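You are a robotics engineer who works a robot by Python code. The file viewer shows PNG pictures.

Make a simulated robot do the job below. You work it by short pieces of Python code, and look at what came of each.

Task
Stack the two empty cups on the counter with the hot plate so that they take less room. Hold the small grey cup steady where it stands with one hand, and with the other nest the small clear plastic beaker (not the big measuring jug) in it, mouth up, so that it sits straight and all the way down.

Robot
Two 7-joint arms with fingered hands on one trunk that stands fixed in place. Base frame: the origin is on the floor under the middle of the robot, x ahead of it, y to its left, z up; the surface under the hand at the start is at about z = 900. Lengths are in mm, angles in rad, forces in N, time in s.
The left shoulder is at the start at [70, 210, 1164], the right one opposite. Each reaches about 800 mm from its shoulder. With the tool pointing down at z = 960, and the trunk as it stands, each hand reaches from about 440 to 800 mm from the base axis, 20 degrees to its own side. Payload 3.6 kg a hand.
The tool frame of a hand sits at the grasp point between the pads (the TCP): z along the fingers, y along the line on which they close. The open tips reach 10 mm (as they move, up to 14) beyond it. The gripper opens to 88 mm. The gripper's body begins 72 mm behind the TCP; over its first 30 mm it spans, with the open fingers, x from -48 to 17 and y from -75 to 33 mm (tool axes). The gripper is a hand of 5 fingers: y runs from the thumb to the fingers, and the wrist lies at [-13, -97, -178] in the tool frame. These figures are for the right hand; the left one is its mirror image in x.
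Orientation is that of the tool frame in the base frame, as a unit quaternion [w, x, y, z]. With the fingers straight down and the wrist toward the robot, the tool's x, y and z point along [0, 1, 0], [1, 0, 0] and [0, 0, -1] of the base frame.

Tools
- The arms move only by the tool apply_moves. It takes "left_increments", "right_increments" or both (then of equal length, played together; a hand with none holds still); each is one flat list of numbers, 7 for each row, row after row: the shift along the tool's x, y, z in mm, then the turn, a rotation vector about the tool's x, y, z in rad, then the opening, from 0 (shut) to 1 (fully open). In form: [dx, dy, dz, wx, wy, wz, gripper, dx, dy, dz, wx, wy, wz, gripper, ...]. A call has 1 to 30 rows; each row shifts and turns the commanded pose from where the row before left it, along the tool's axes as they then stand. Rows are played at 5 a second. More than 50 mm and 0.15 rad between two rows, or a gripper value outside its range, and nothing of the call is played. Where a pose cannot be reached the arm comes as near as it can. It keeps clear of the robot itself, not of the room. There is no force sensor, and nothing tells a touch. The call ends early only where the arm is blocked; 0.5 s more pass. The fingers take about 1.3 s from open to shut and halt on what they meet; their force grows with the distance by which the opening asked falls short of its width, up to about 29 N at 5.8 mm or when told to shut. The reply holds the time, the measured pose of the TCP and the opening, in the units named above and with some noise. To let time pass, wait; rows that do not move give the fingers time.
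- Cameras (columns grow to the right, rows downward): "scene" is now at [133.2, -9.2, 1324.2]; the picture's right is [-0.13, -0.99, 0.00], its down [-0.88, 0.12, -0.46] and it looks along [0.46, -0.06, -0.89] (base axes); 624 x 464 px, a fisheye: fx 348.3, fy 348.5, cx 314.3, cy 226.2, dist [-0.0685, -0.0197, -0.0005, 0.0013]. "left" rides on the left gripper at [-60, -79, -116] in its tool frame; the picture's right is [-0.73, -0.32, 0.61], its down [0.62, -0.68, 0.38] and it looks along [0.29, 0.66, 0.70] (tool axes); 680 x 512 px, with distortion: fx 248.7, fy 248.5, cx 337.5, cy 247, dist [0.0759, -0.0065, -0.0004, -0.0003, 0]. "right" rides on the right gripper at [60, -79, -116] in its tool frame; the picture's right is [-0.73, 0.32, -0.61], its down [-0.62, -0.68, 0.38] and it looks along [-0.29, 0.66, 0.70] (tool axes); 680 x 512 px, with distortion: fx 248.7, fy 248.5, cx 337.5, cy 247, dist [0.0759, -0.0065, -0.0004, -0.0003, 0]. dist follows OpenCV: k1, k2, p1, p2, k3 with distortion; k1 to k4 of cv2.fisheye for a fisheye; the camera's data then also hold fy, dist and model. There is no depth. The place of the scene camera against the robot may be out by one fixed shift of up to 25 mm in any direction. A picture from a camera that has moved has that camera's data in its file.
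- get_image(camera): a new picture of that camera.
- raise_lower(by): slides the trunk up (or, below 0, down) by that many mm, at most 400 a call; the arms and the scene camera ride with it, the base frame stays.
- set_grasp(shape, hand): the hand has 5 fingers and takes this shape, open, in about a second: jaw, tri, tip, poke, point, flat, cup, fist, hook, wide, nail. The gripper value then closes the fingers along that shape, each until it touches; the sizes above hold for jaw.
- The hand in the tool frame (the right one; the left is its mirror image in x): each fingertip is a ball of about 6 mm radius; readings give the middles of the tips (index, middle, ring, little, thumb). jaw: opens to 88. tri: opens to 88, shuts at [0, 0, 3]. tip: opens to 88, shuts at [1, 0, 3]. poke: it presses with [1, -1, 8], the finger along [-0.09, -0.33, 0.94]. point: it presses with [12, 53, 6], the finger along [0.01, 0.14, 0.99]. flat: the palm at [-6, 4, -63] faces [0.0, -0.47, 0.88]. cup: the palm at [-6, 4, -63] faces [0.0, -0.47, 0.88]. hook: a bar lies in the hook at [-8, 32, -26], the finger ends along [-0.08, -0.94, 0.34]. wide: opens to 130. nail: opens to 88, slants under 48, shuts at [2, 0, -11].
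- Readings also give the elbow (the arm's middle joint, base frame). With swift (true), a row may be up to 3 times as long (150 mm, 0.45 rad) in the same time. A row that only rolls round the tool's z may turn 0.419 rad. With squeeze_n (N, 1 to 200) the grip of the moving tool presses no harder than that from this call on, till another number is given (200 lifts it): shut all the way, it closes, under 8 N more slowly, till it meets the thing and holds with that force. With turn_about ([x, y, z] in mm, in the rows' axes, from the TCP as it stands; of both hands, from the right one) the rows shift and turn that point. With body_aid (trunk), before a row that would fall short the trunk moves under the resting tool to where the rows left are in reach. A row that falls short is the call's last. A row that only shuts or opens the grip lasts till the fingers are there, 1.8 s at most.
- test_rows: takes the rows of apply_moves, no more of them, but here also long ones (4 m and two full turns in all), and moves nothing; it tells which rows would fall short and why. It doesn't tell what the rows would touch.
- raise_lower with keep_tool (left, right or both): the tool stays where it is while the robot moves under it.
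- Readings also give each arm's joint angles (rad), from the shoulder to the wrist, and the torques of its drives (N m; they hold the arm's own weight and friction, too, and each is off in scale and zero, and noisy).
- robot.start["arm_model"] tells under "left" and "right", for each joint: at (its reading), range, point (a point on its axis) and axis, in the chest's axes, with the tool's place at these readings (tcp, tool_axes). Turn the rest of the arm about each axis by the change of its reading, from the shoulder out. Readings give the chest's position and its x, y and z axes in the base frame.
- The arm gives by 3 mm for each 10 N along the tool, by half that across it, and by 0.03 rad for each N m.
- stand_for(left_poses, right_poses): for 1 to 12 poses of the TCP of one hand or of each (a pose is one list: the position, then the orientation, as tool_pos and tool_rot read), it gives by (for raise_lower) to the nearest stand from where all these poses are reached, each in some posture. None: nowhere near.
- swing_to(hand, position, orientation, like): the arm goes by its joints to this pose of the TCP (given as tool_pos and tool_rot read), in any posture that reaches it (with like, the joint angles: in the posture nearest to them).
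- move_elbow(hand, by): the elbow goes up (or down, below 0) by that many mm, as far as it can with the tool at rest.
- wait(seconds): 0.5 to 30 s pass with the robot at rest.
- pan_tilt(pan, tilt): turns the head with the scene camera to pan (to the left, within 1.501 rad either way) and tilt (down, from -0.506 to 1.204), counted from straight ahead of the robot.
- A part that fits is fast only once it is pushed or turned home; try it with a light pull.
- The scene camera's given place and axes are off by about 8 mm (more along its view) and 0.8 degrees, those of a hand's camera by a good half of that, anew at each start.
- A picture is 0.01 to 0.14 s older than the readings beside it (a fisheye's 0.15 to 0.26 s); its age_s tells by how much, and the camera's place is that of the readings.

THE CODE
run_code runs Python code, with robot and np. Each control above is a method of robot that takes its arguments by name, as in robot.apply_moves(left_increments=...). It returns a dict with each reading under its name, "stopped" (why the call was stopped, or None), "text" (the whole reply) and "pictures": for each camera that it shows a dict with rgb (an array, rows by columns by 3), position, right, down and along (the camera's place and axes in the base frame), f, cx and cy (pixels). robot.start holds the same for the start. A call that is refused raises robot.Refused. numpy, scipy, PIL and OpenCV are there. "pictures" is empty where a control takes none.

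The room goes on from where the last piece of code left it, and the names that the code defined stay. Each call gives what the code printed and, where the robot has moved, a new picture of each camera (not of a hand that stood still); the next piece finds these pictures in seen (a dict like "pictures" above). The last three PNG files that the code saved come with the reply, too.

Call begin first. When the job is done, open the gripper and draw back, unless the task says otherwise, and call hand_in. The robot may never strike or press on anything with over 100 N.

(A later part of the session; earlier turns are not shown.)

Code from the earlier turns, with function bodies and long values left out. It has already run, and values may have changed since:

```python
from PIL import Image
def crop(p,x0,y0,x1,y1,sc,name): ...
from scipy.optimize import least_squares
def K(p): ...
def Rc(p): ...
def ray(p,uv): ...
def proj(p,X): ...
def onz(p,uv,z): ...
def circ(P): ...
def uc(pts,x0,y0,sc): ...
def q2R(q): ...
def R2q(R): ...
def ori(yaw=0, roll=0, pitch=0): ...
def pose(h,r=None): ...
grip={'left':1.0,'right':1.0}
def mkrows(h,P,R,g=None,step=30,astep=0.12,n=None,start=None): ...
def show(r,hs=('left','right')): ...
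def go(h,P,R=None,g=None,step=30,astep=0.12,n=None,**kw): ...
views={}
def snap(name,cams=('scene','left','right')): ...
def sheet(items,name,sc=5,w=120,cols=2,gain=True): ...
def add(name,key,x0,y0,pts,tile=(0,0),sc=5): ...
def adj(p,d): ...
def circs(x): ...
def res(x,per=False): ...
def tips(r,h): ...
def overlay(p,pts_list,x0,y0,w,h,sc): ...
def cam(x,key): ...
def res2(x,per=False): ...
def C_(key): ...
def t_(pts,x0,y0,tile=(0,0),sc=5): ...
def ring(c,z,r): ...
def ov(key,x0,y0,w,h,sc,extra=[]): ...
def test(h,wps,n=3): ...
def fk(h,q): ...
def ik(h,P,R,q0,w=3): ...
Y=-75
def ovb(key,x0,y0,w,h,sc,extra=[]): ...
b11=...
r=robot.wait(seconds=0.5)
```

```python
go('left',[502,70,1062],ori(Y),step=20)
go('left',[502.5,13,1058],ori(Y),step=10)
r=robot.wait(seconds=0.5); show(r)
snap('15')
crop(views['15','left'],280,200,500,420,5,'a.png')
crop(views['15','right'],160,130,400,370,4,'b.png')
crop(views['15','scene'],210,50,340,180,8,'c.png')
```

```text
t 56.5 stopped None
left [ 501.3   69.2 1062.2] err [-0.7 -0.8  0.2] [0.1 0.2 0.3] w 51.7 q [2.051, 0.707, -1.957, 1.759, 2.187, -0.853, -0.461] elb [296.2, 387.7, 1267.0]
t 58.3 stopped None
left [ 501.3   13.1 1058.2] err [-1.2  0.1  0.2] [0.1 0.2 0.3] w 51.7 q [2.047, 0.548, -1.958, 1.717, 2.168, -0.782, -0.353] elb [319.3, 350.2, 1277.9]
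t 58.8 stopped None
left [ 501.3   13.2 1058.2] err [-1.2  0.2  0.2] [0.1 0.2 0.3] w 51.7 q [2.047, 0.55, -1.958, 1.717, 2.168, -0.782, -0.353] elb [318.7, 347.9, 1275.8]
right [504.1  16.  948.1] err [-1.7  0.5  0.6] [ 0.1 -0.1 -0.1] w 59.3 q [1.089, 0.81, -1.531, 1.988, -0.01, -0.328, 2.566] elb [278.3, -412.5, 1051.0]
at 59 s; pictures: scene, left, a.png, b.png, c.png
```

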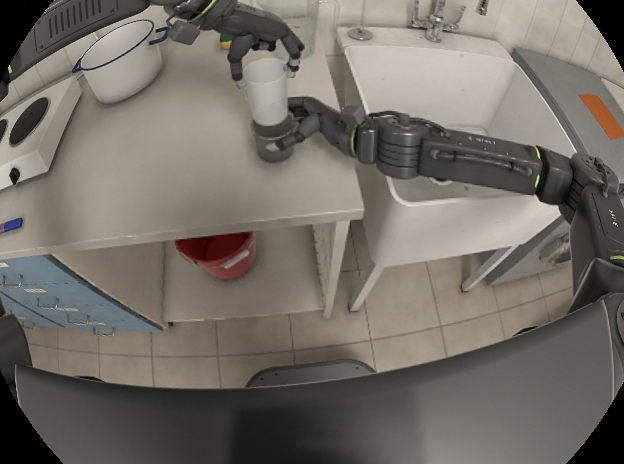

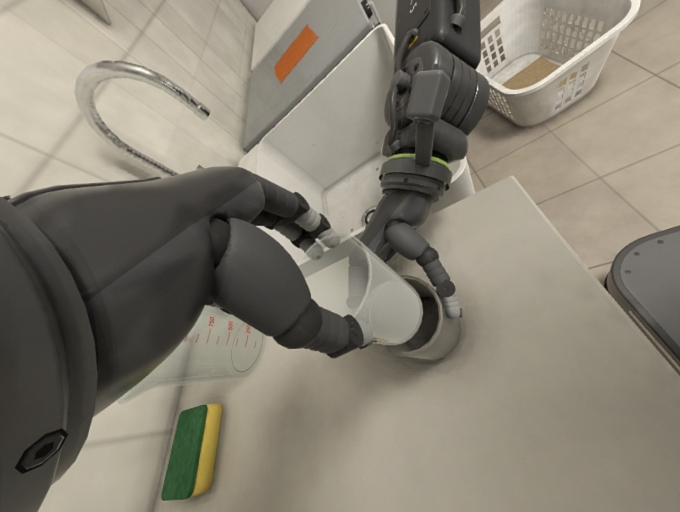

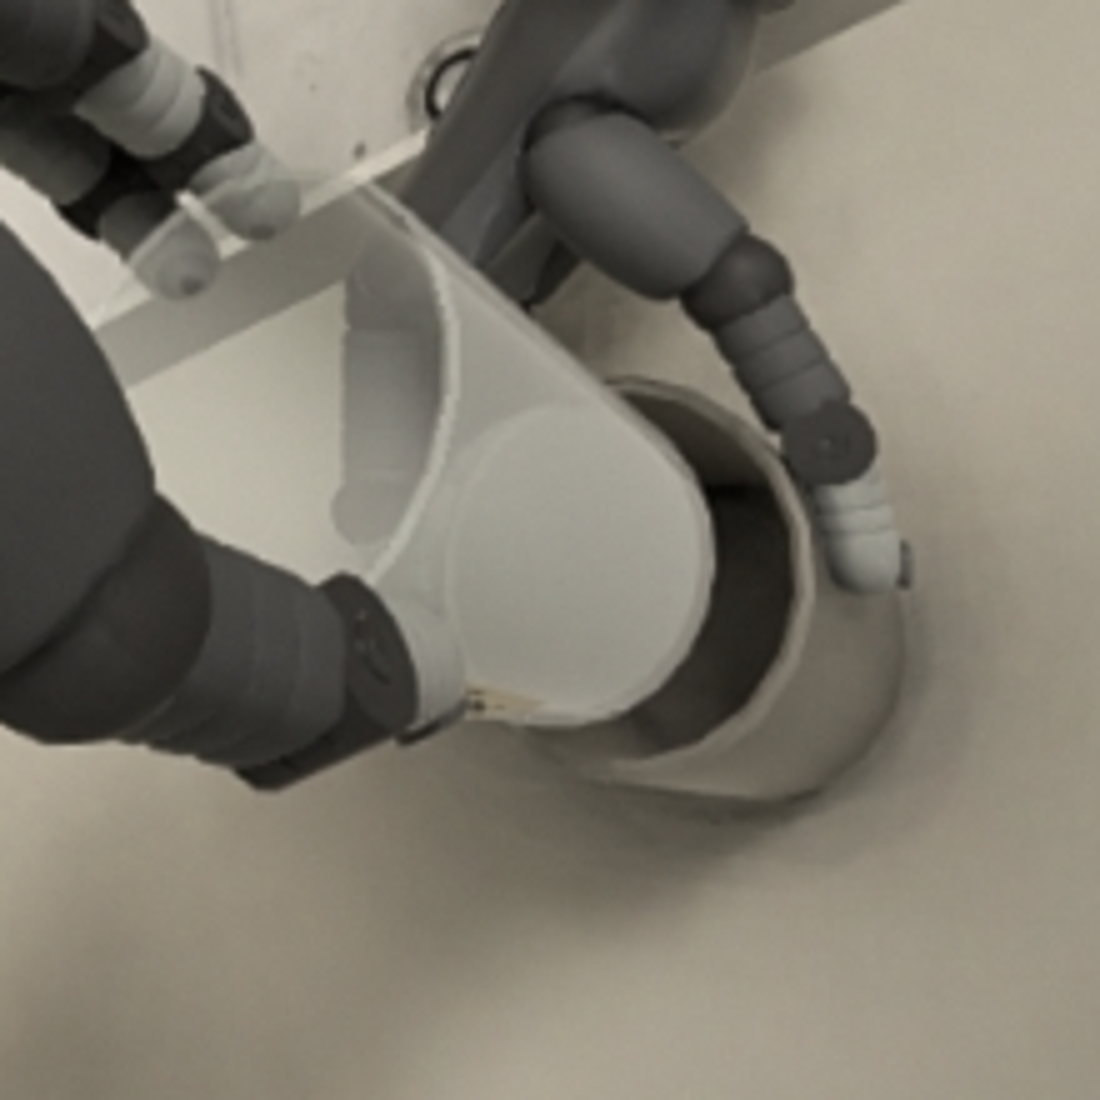

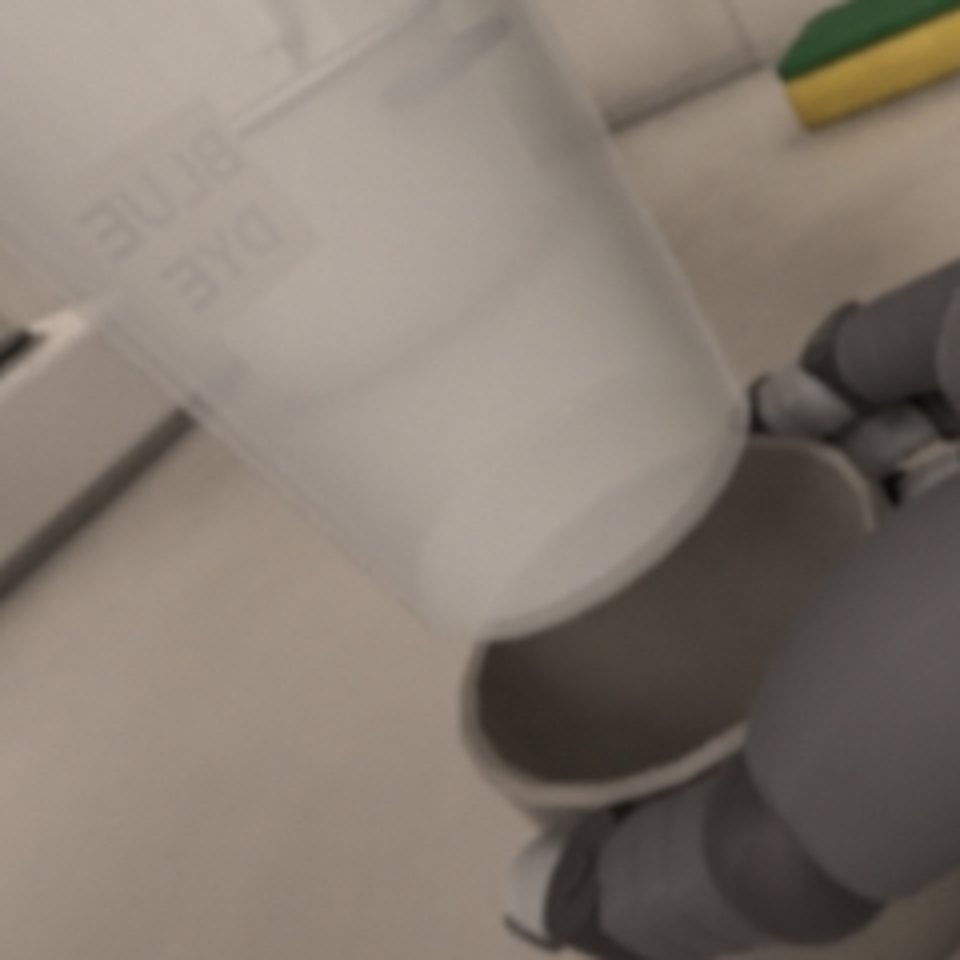

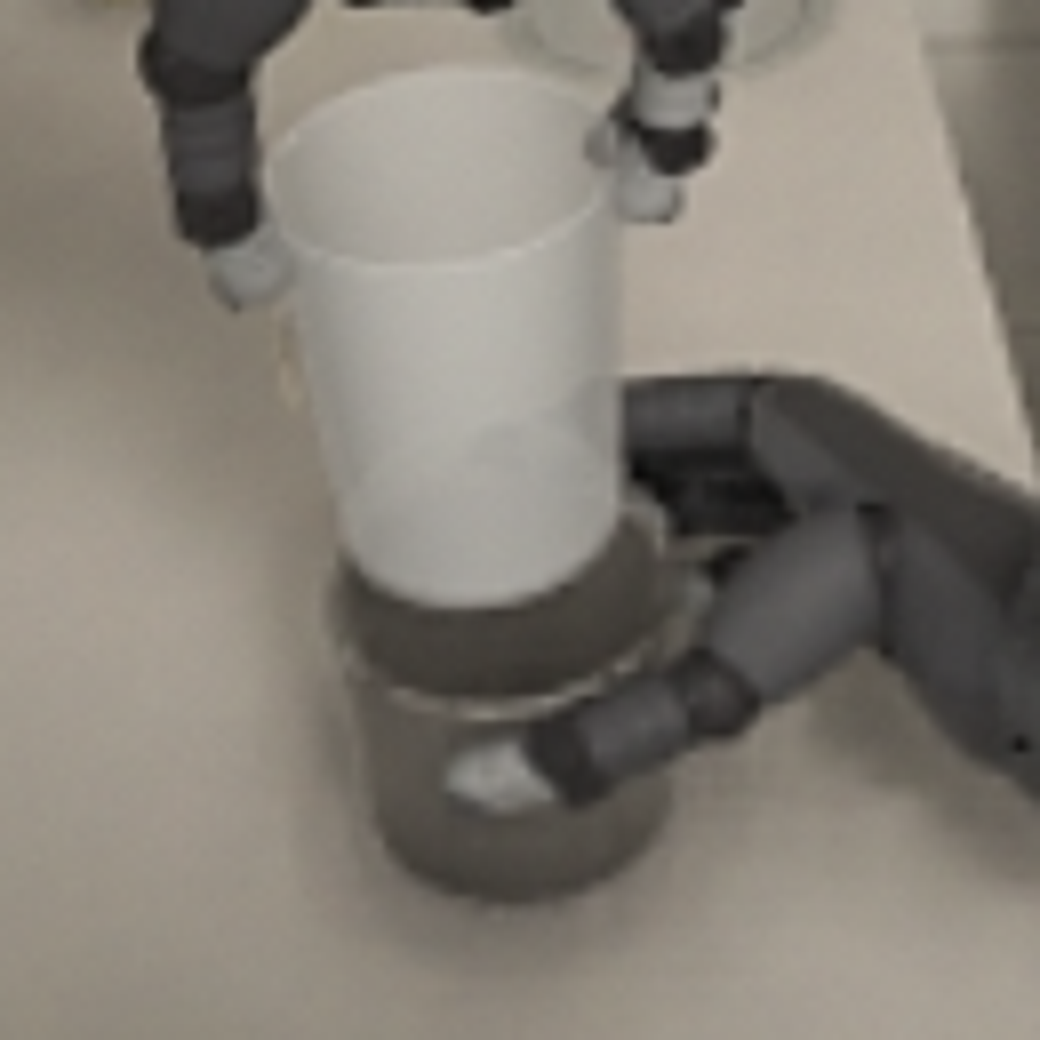

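```python
def cfix(P,r):
    so=least_squares(lambda c:np.hypot(P[:,0]-c[0],P[:,1]-c[1])-r,circ(P)[0]); return so.x.round(1),so.fun.std().round(2)
gl=uc([(625,389),(700,412),(762,470),(792,545),(788,620),(752,690),(695,742),(640,758)],280,200,5)
bl=uc([(700,485),(716,550),(702,625),(660,688),(600,721),(545,726)],280,200,5)
bl2=uc([(450,580),(460,500),(500,435),(560,405),(465,660)],280,200,5)
gr=uc([(490,645),(477,690),(490,745),(535,778),(600,782),(670,762),(735,722),(868,520),(850,478),(810,452),(765,446)],160,130,4)
br=uc([(750,420),(735,470),(690,530),(620,590),(550,630),(490,641),(445,632)],160,130,4)
zb=905.8+78.2
print('cup L',circ(onz(C_(('15','left')),gl,962.5)),cfix(onz(C_(('15','left')),gl,962.5),30.6))
print('cup R',circ(onz(C_(('15','right')),gr,962.5)),cfix(onz(C_(('15','right')),gr,962.5),30.6))
print('bk L',circ(onz(C_(('15','left')),np.r_[bl,bl2],zb)))
print('bk R',circ(onz(C_(('15','right')),br,zb)),cfix(onz(C_(('15','right')),br,zb),25))
```

```text
cup L (array([504.5,  12.6]), np.float64(31.0), np.float64(0.19)) (array([504. ,  12.8]), np.float64(0.26))
cup R (array([502.6,  10.3]), np.float64(30.5), np.float64(0.26)) (array([502.6,  10.3]), np.float64(0.26))
bk L (array([501.9,  17. ]), np.float64(23.8), np.float64(1.0))
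bk R (array([499.8,   8.2]), np.float64(23.7), np.float64(0.22)) (array([501. ,   9.3]), np.float64(0.42))
at 59 s; pictures: none, as the robot has not moved
```

```python
go('left',[504,11.5,1042],ori(Y),step=5)
r=robot.wait(seconds=0.5); show(r)
snap('16')
crop(views['16','left'],280,200,500,420,5,'a.png')
crop(views['16','right'],200,160,440,400,4,'b.png')
crop(views['16','scene'],210,50,340,180,8,'c.png')
```

```text
t 59.9 stopped None
left [ 503.    10.7 1040.8] err [-1.  -0.8 -1.2] [0.1 0.2 0.3] w 51.7 q [2.018, 0.545, -1.969, 1.721, 2.14, -0.754, -0.349] elb [324.6, 346.8, 1269.4]
t 60.4 stopped None
left [ 503.1   10.8 1040.9] err [-0.9 -0.7 -1.1] [0.1 0.2 0.3] w 51.7 q [2.016, 0.545, -1.969, 1.719, 2.14, -0.754, -0.349] elb [325.1, 344.6, 1266.6]
right [504.1  16.  948.1] err [-1.7  0.5  0.6] [ 0.1 -0.1 -0.1] w 60.4 q [1.089, 0.81, -1.531, 1.988, -0.01, -0.328, 2.566] elb [277.2, -411.9, 1053.3]
at 60 s; pictures: scene, left, a.png, b.png, c.png
```

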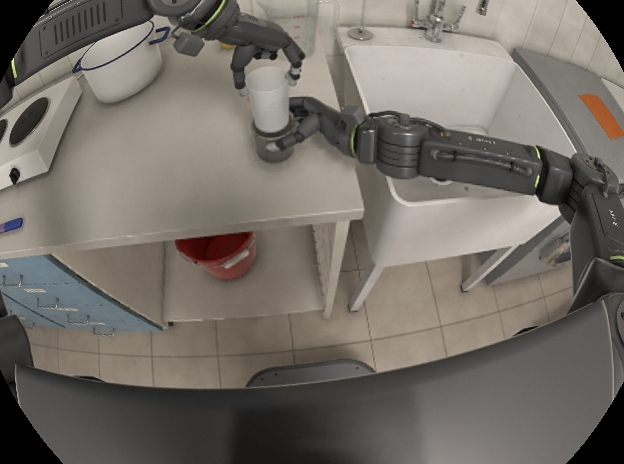

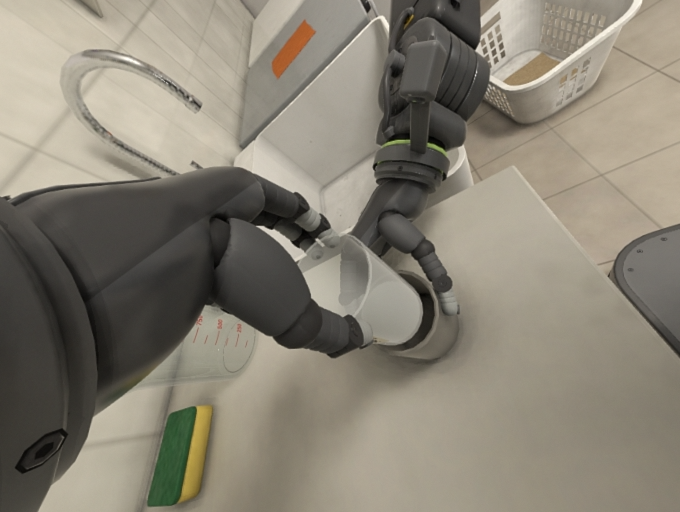

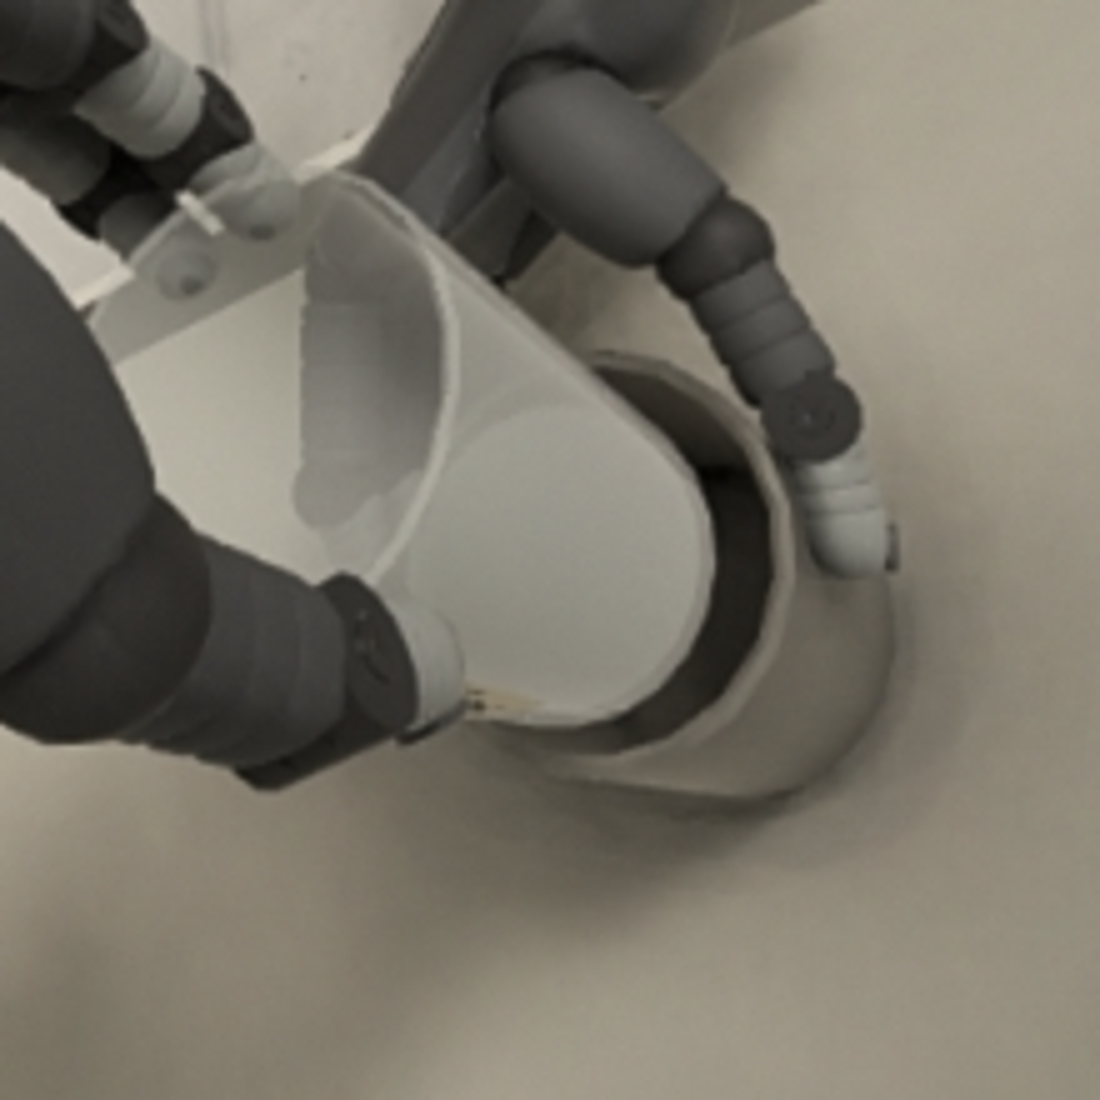

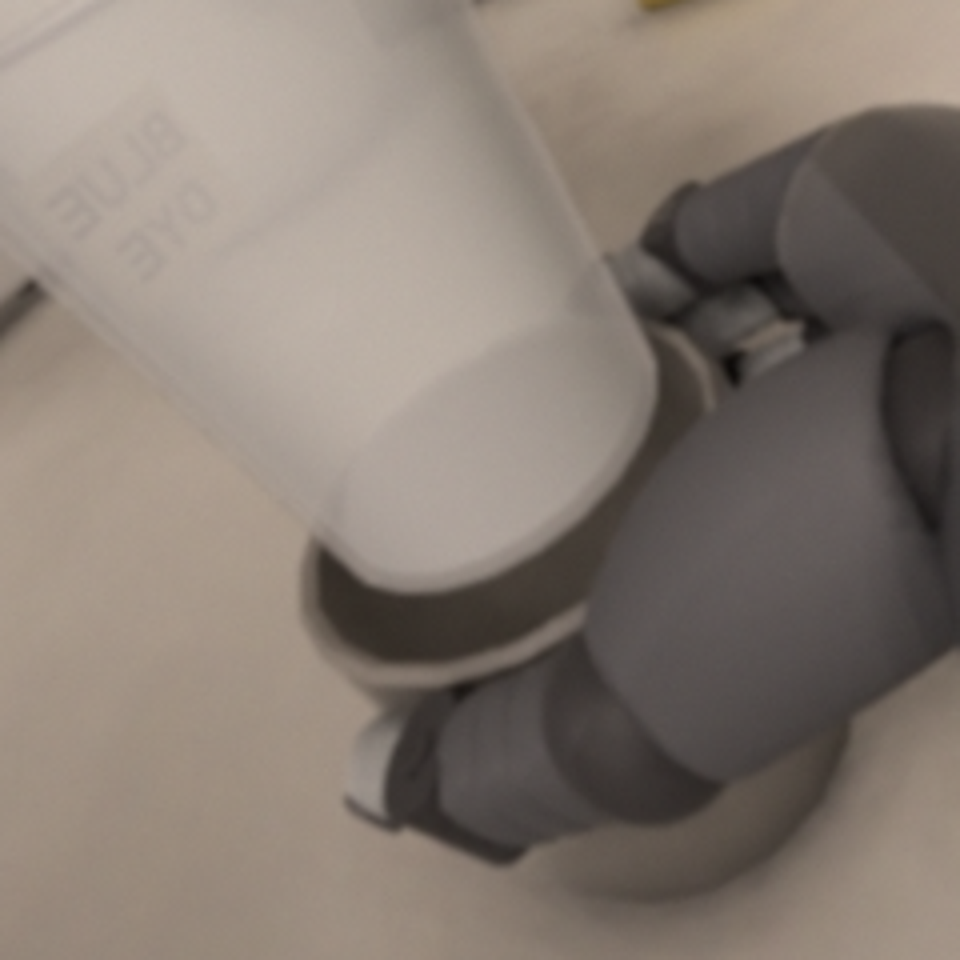

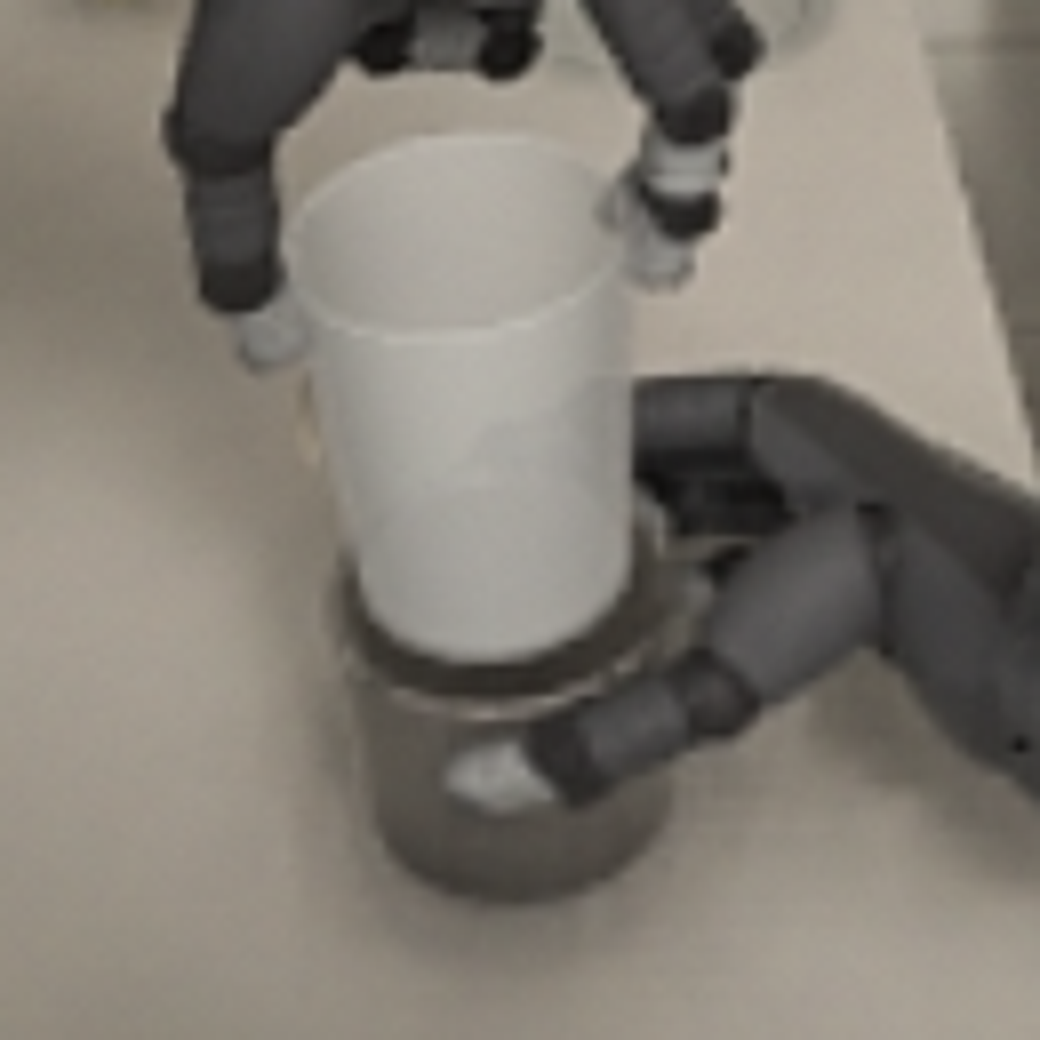

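```python
go('left',[503.8,10.5,1020],ori(Y),step=4); snap('17a',('left',))
go('left',[503.8,10.5,994],ori(Y),step=4)
r=robot.wait(seconds=0.5); show(r); print(r['left_fingertips'],r['left_joint torques'])
snap('17')
crop(views['17','left'],280,200,500,420,5,'a.png')
crop(views['17','right'],200,160,440,400,4,'b.png')
crop(views['17','scene'],210,50,340,180,8,'c.png')
```

```text
t 62.1 stopped None
left [ 504.1    9.7 1020. ] err [ 0.3 -0.8  0. ] [0.1 0.2 0.4] w 51.7 q [1.99, 0.536, -2.004, 1.735, 2.112, -0.698, -0.346] elb [324.9, 344.9, 1261.5]
t 64.0 stopped None
left [502.9   9.5 993. ] err [-0.9 -1.  -1. ] [0.1 0.2 0.3] w 51.7 q [1.944, 0.531, -2.025, 1.742, 2.066, -0.651, -0.339] elb [332.1, 341.6, 1248.9]
t 64.5 stopped None
left [502.9   9.7 993.2] err [-0.9 -0.8 -0.8] [0.1 0.2 0.3] w 51.7 q [1.944, 0.532, -2.025, 1.742, 2.066, -0.651, -0.337] elb [332.1, 341.6, 1248.9]
right [504.7  16.  948.3] err [-1.1  0.5  0.8] [ 0.1 -0.1 -0.1] w 62.3 q [1.086, 0.81, -1.529, 1.984, -0.014, -0.326, 2.566] elb [276.0, -412.9, 1054.3]
[[-7.2, 31.1, 4.2], [6.6, 32.6, 3.1], [21.1, -5.8, -54.0], [31.0, -4.9, -58.1], [0.5, -34.6, 2.2]] [13.81, 0.04, 5.94, -1.74, 0.15, 0.41, -0.08]
at 65 s; pictures: scene, left, a.png, b.png, c.png
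```

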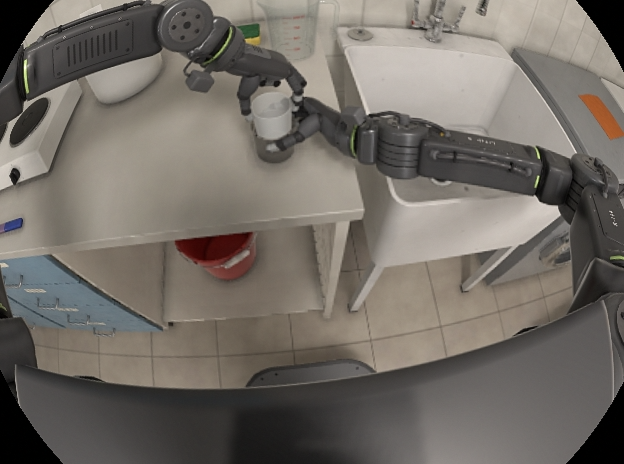

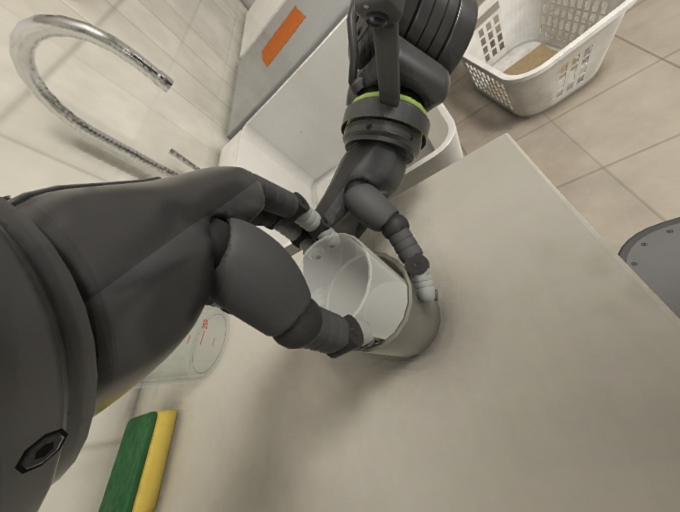

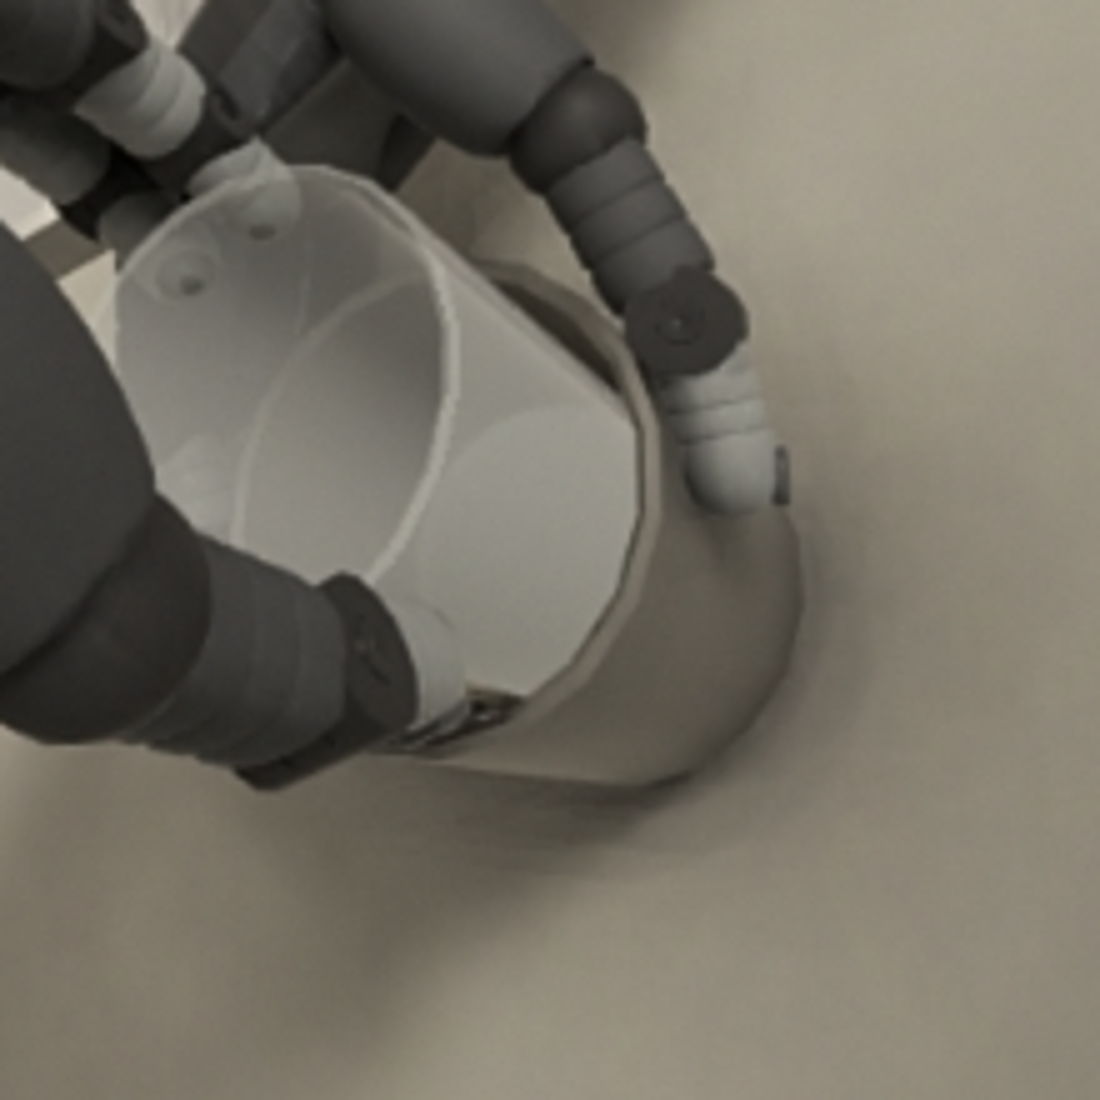

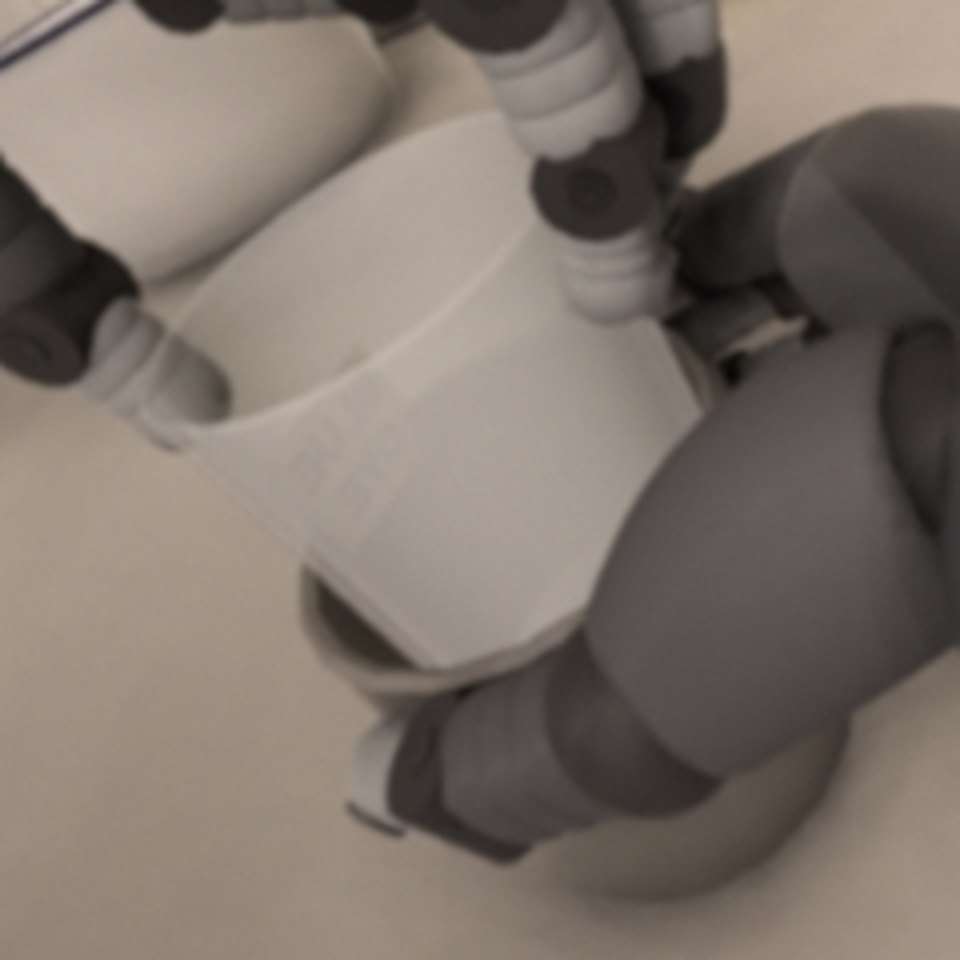

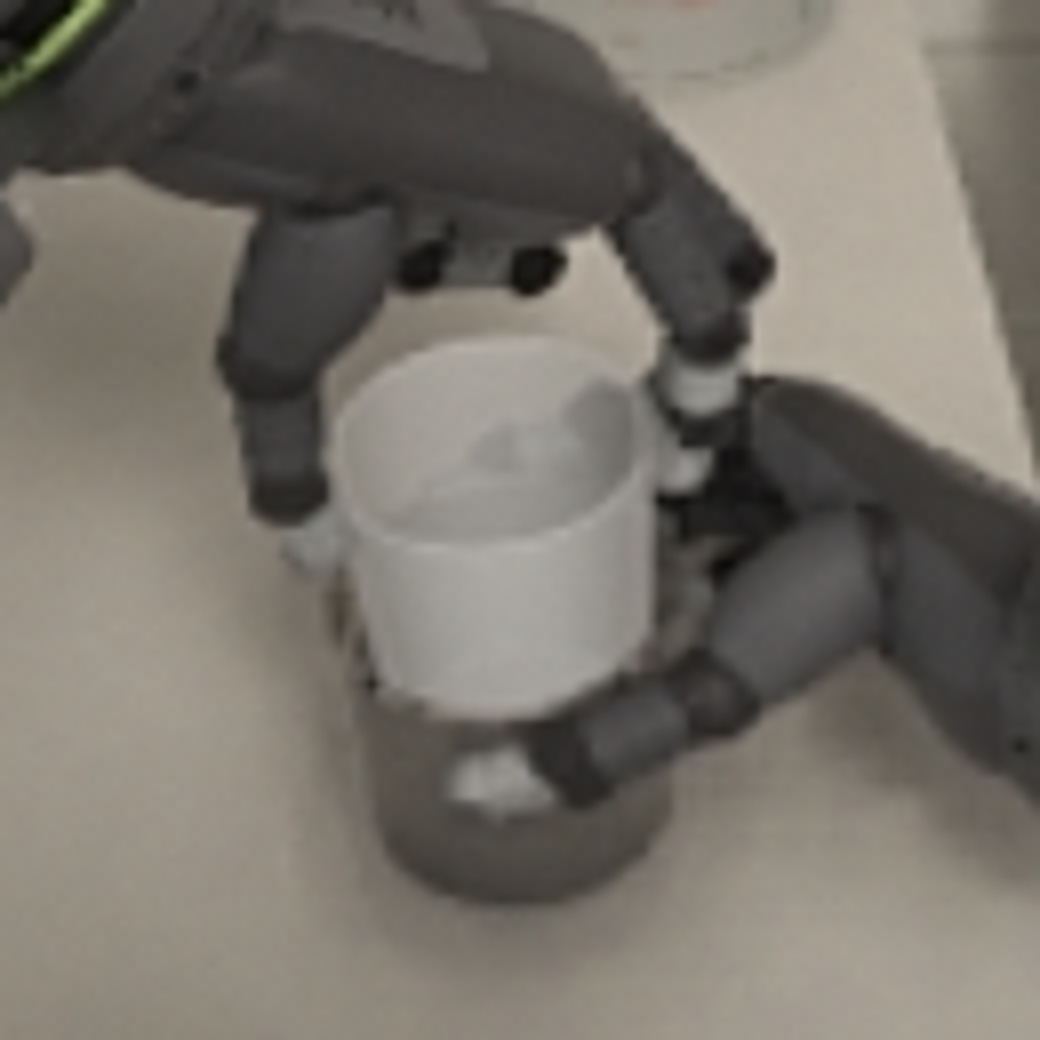

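```python
def rimpos(p):
    g=p['rgb'].astype(float).mean(2)[268:276,362:378].mean(0); g=g-np.linspace(g[0],g[-1],len(g)); i=g[3:-3].argmax()+3
    return round(362+i+0.5*(g[i-1]-g[i+1])/(g[i-1]-2*g[i]+g[i+1]),2)
print(rimpos(views['17','left']),rimpos(views['16','left']))
for z in (990,988,986,984,982):
    r=go('left',[503.8,11,z],ori(Y),step=2)
    p=robot.get_image(camera='left')['pictures']['left']
    print('   ',z,r['left_joint torques'],r['left_fingertips'][0],r['left_fingertips'][4],rimpos(p))
    if r['left_tool_pos'][2]-z>2.5 or abs(rimpos(p)-rimpos(views['17','left']))>1: break
snap('18')
crop(views['18','left'],280,200,500,420,5,'a.png')
crop(views['18','right'],200,160,440,400,4,'b.png')
```

```text
370.33 370.26
t 65.5 stopped None
left [503.4  11.7 990.2] err [-0.4  0.7  0.2] [0.1 0.1 0.3] w 51.7 q [1.953, 0.527, -2.047, 1.744, 2.08, -0.634, -0.349] elb [334.3, 342.2, 1249.0]
    990 [13.21, -0.59, 5.9, -1.95, 0.13, 0.45, -0.06] [-7.2, 31.1, 4.2] [0.5, -34.6, 2.2] 370.31
t 66.1 stopped None
left [504.4  10.1 988.8] err [ 0.6 -0.9  0.8] [0.1 0.2 0.3] w 51.7 q [1.95, 0.525, -2.049, 1.742, 2.077, -0.63, -0.349] elb [332.6, 341.0, 1250.7]
    988 [13.18, -0.68, 5.85, -1.92, 0.07, 0.47, -0.06] [-7.2, 31.1, 4.2] [0.5, -34.6, 2.2] 370.3
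t 66.6 stopped None
left [504.4  11.  986.6] err [0.6 0.  0.6] [0.1 0.2 0.3] w 51.7 q [1.944, 0.525, -2.049, 1.74, 2.075, -0.627, -0.349] elb [336.2, 340.5, 1249.4]
    986 [13.2, -0.59, 5.83, -1.84, 0.07, 0.48, -0.06] [-7.2, 31.1, 4.2] [0.5, -34.6, 2.2] 370.32
t 67.1 stopped None
left [504.   10.7 984. ] err [ 0.2 -0.3  0. ] [0.1 0.2 0.4] w 51.7 q [1.943, 0.525, -2.053, 1.744, 2.07, -0.621, -0.346] elb [334.8, 342.7, 1249.1]
    984 [13.17, 0.11, 5.87, -1.63, 0.07, 0.46, -0.05] [-7.2, 31.1, 4.2] [0.5, -34.6, 2.2] 370.29
t 67.7 stopped None
left [503.3   9.9 982.3] err [-0.5 -1.1  0.3] [0.1 0.2 0.4] w 51.7 q [1.939, 0.524, -2.053, 1.742, 2.068, -0.62, -0.347] elb [336.9, 342.4, 1246.7]
    982 [12.51, -0.64, 5.46, -1.62, 0.11, 0.23, -0.1] [-7.2, 31.1, 4.2] [0.5, -34.6, 2.2] 369.38
at 68 s; pictures: scene, left, a.png, b.png
```

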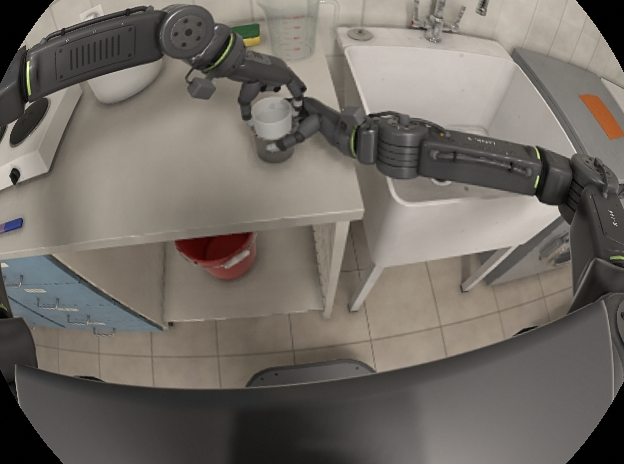

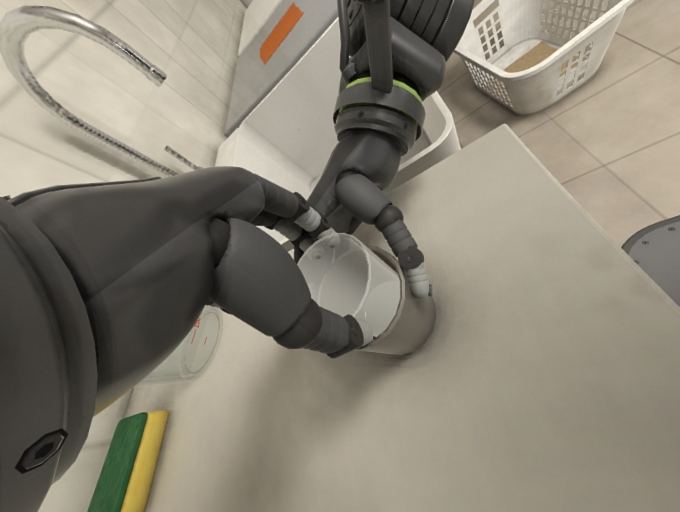

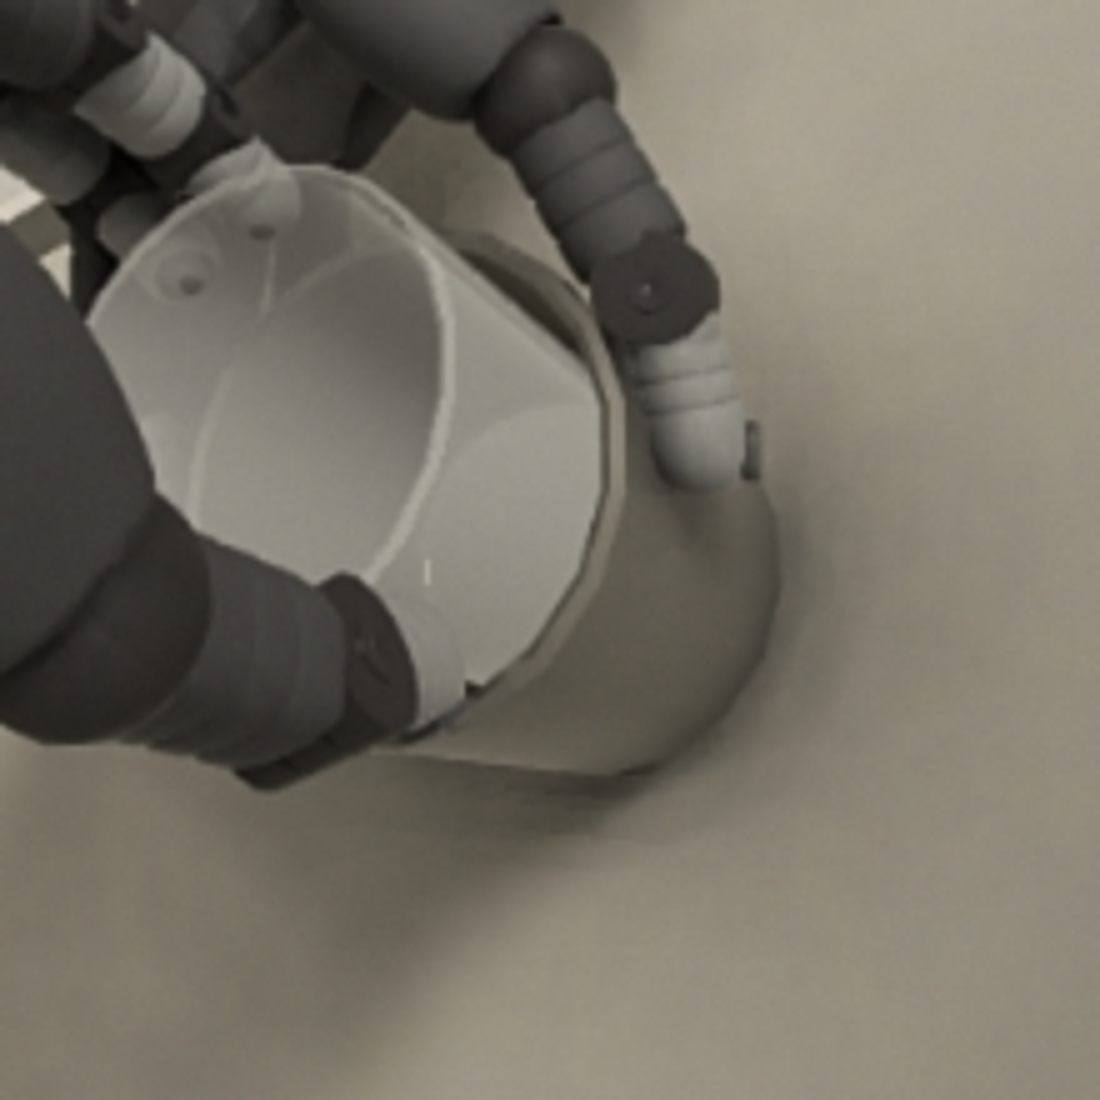

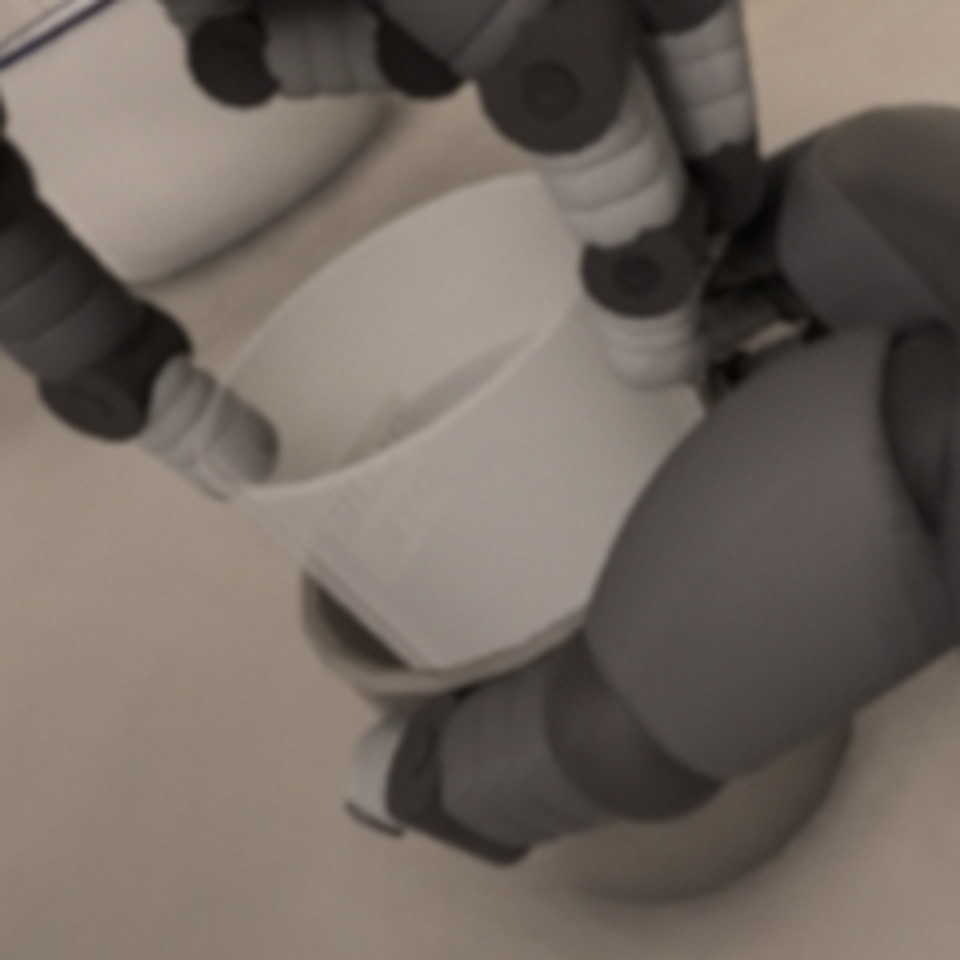

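```python
r=robot.apply_moves(left_increments=[0,0,0,0,0,0,0.66, 0,0,0,0,0,0,0.76]); grip['left']=0.76; show(r); print(r['left_fingertips'])
r=robot.wait(seconds=0.5); show(r,('left',))
snap('19')
crop(views['19','left'],280,200,500,420,5,'a.png')
if r['left_gripper_width']>62:
    go('left',[503.8,11,1015],ori(Y),step=6)
    go('left',[503.8,11,1045],ori(Y),step=15)
snap('20')
crop(views['20','left'],300,220,500,420,5,'b.png')
crop(views['20','right'],200,160,440,400,4,'c.png')
```

```text
t 69.3 stopped None
left [501.9   9.5 981.5] err [-1.9 -1.5 -0.5] [0.1 0.2 0.3] w 66.2 q [1.937, 0.524, -2.054, 1.742, 2.066, -0.618, -0.347] elb [336.9, 342.6, 1247.6]
right [504.7  15.9 948.3] err [-1.1  0.4  0.8] [ 0.1 -0.1 -0.1] w 62.1 q [1.084, 0.81, -1.529, 1.984, -0.014, -0.326, 2.566] elb [276.0, -412.9, 1054.3]
[[-8.7, 39.4, 3.6], [7.2, 39.4, 3.1], [21.6, -5.9, -48.0], [29.9, -7.4, -53.9], [-0.6, -40.7, 2.1]]
t 69.8 stopped None
left [501.9   9.5 981.5] err [-1.9 -1.5 -0.5] [0.1 0.2 0.3] w 66.2 q [1.937, 0.524, -2.053, 1.742, 2.066, -0.618, -0.347] elb [336.9, 342.6, 1247.6]
t 71.5 stopped None
left [ 503.9   10.9 1015. ] err [ 0.1 -0.1  0. ] [0.1 0.2 0.4] w 66.3 q [1.976, 0.538, -2.002, 1.735, 2.098, -0.695, -0.342] elb [330.4, 344.9, 1257.8]
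t 72.4 stopped None
left [ 502.9   10.4 1045.4] err [-0.9 -0.6  0.4] [0.1 0.2 0.3] w 66.3 q [2.023, 0.543, -1.969, 1.721, 2.143, -0.756, -0.346] elb [327.1, 342.6, 1272.7]
at 72 s; pictures: scene, left, a.png, b.png, c.png
```

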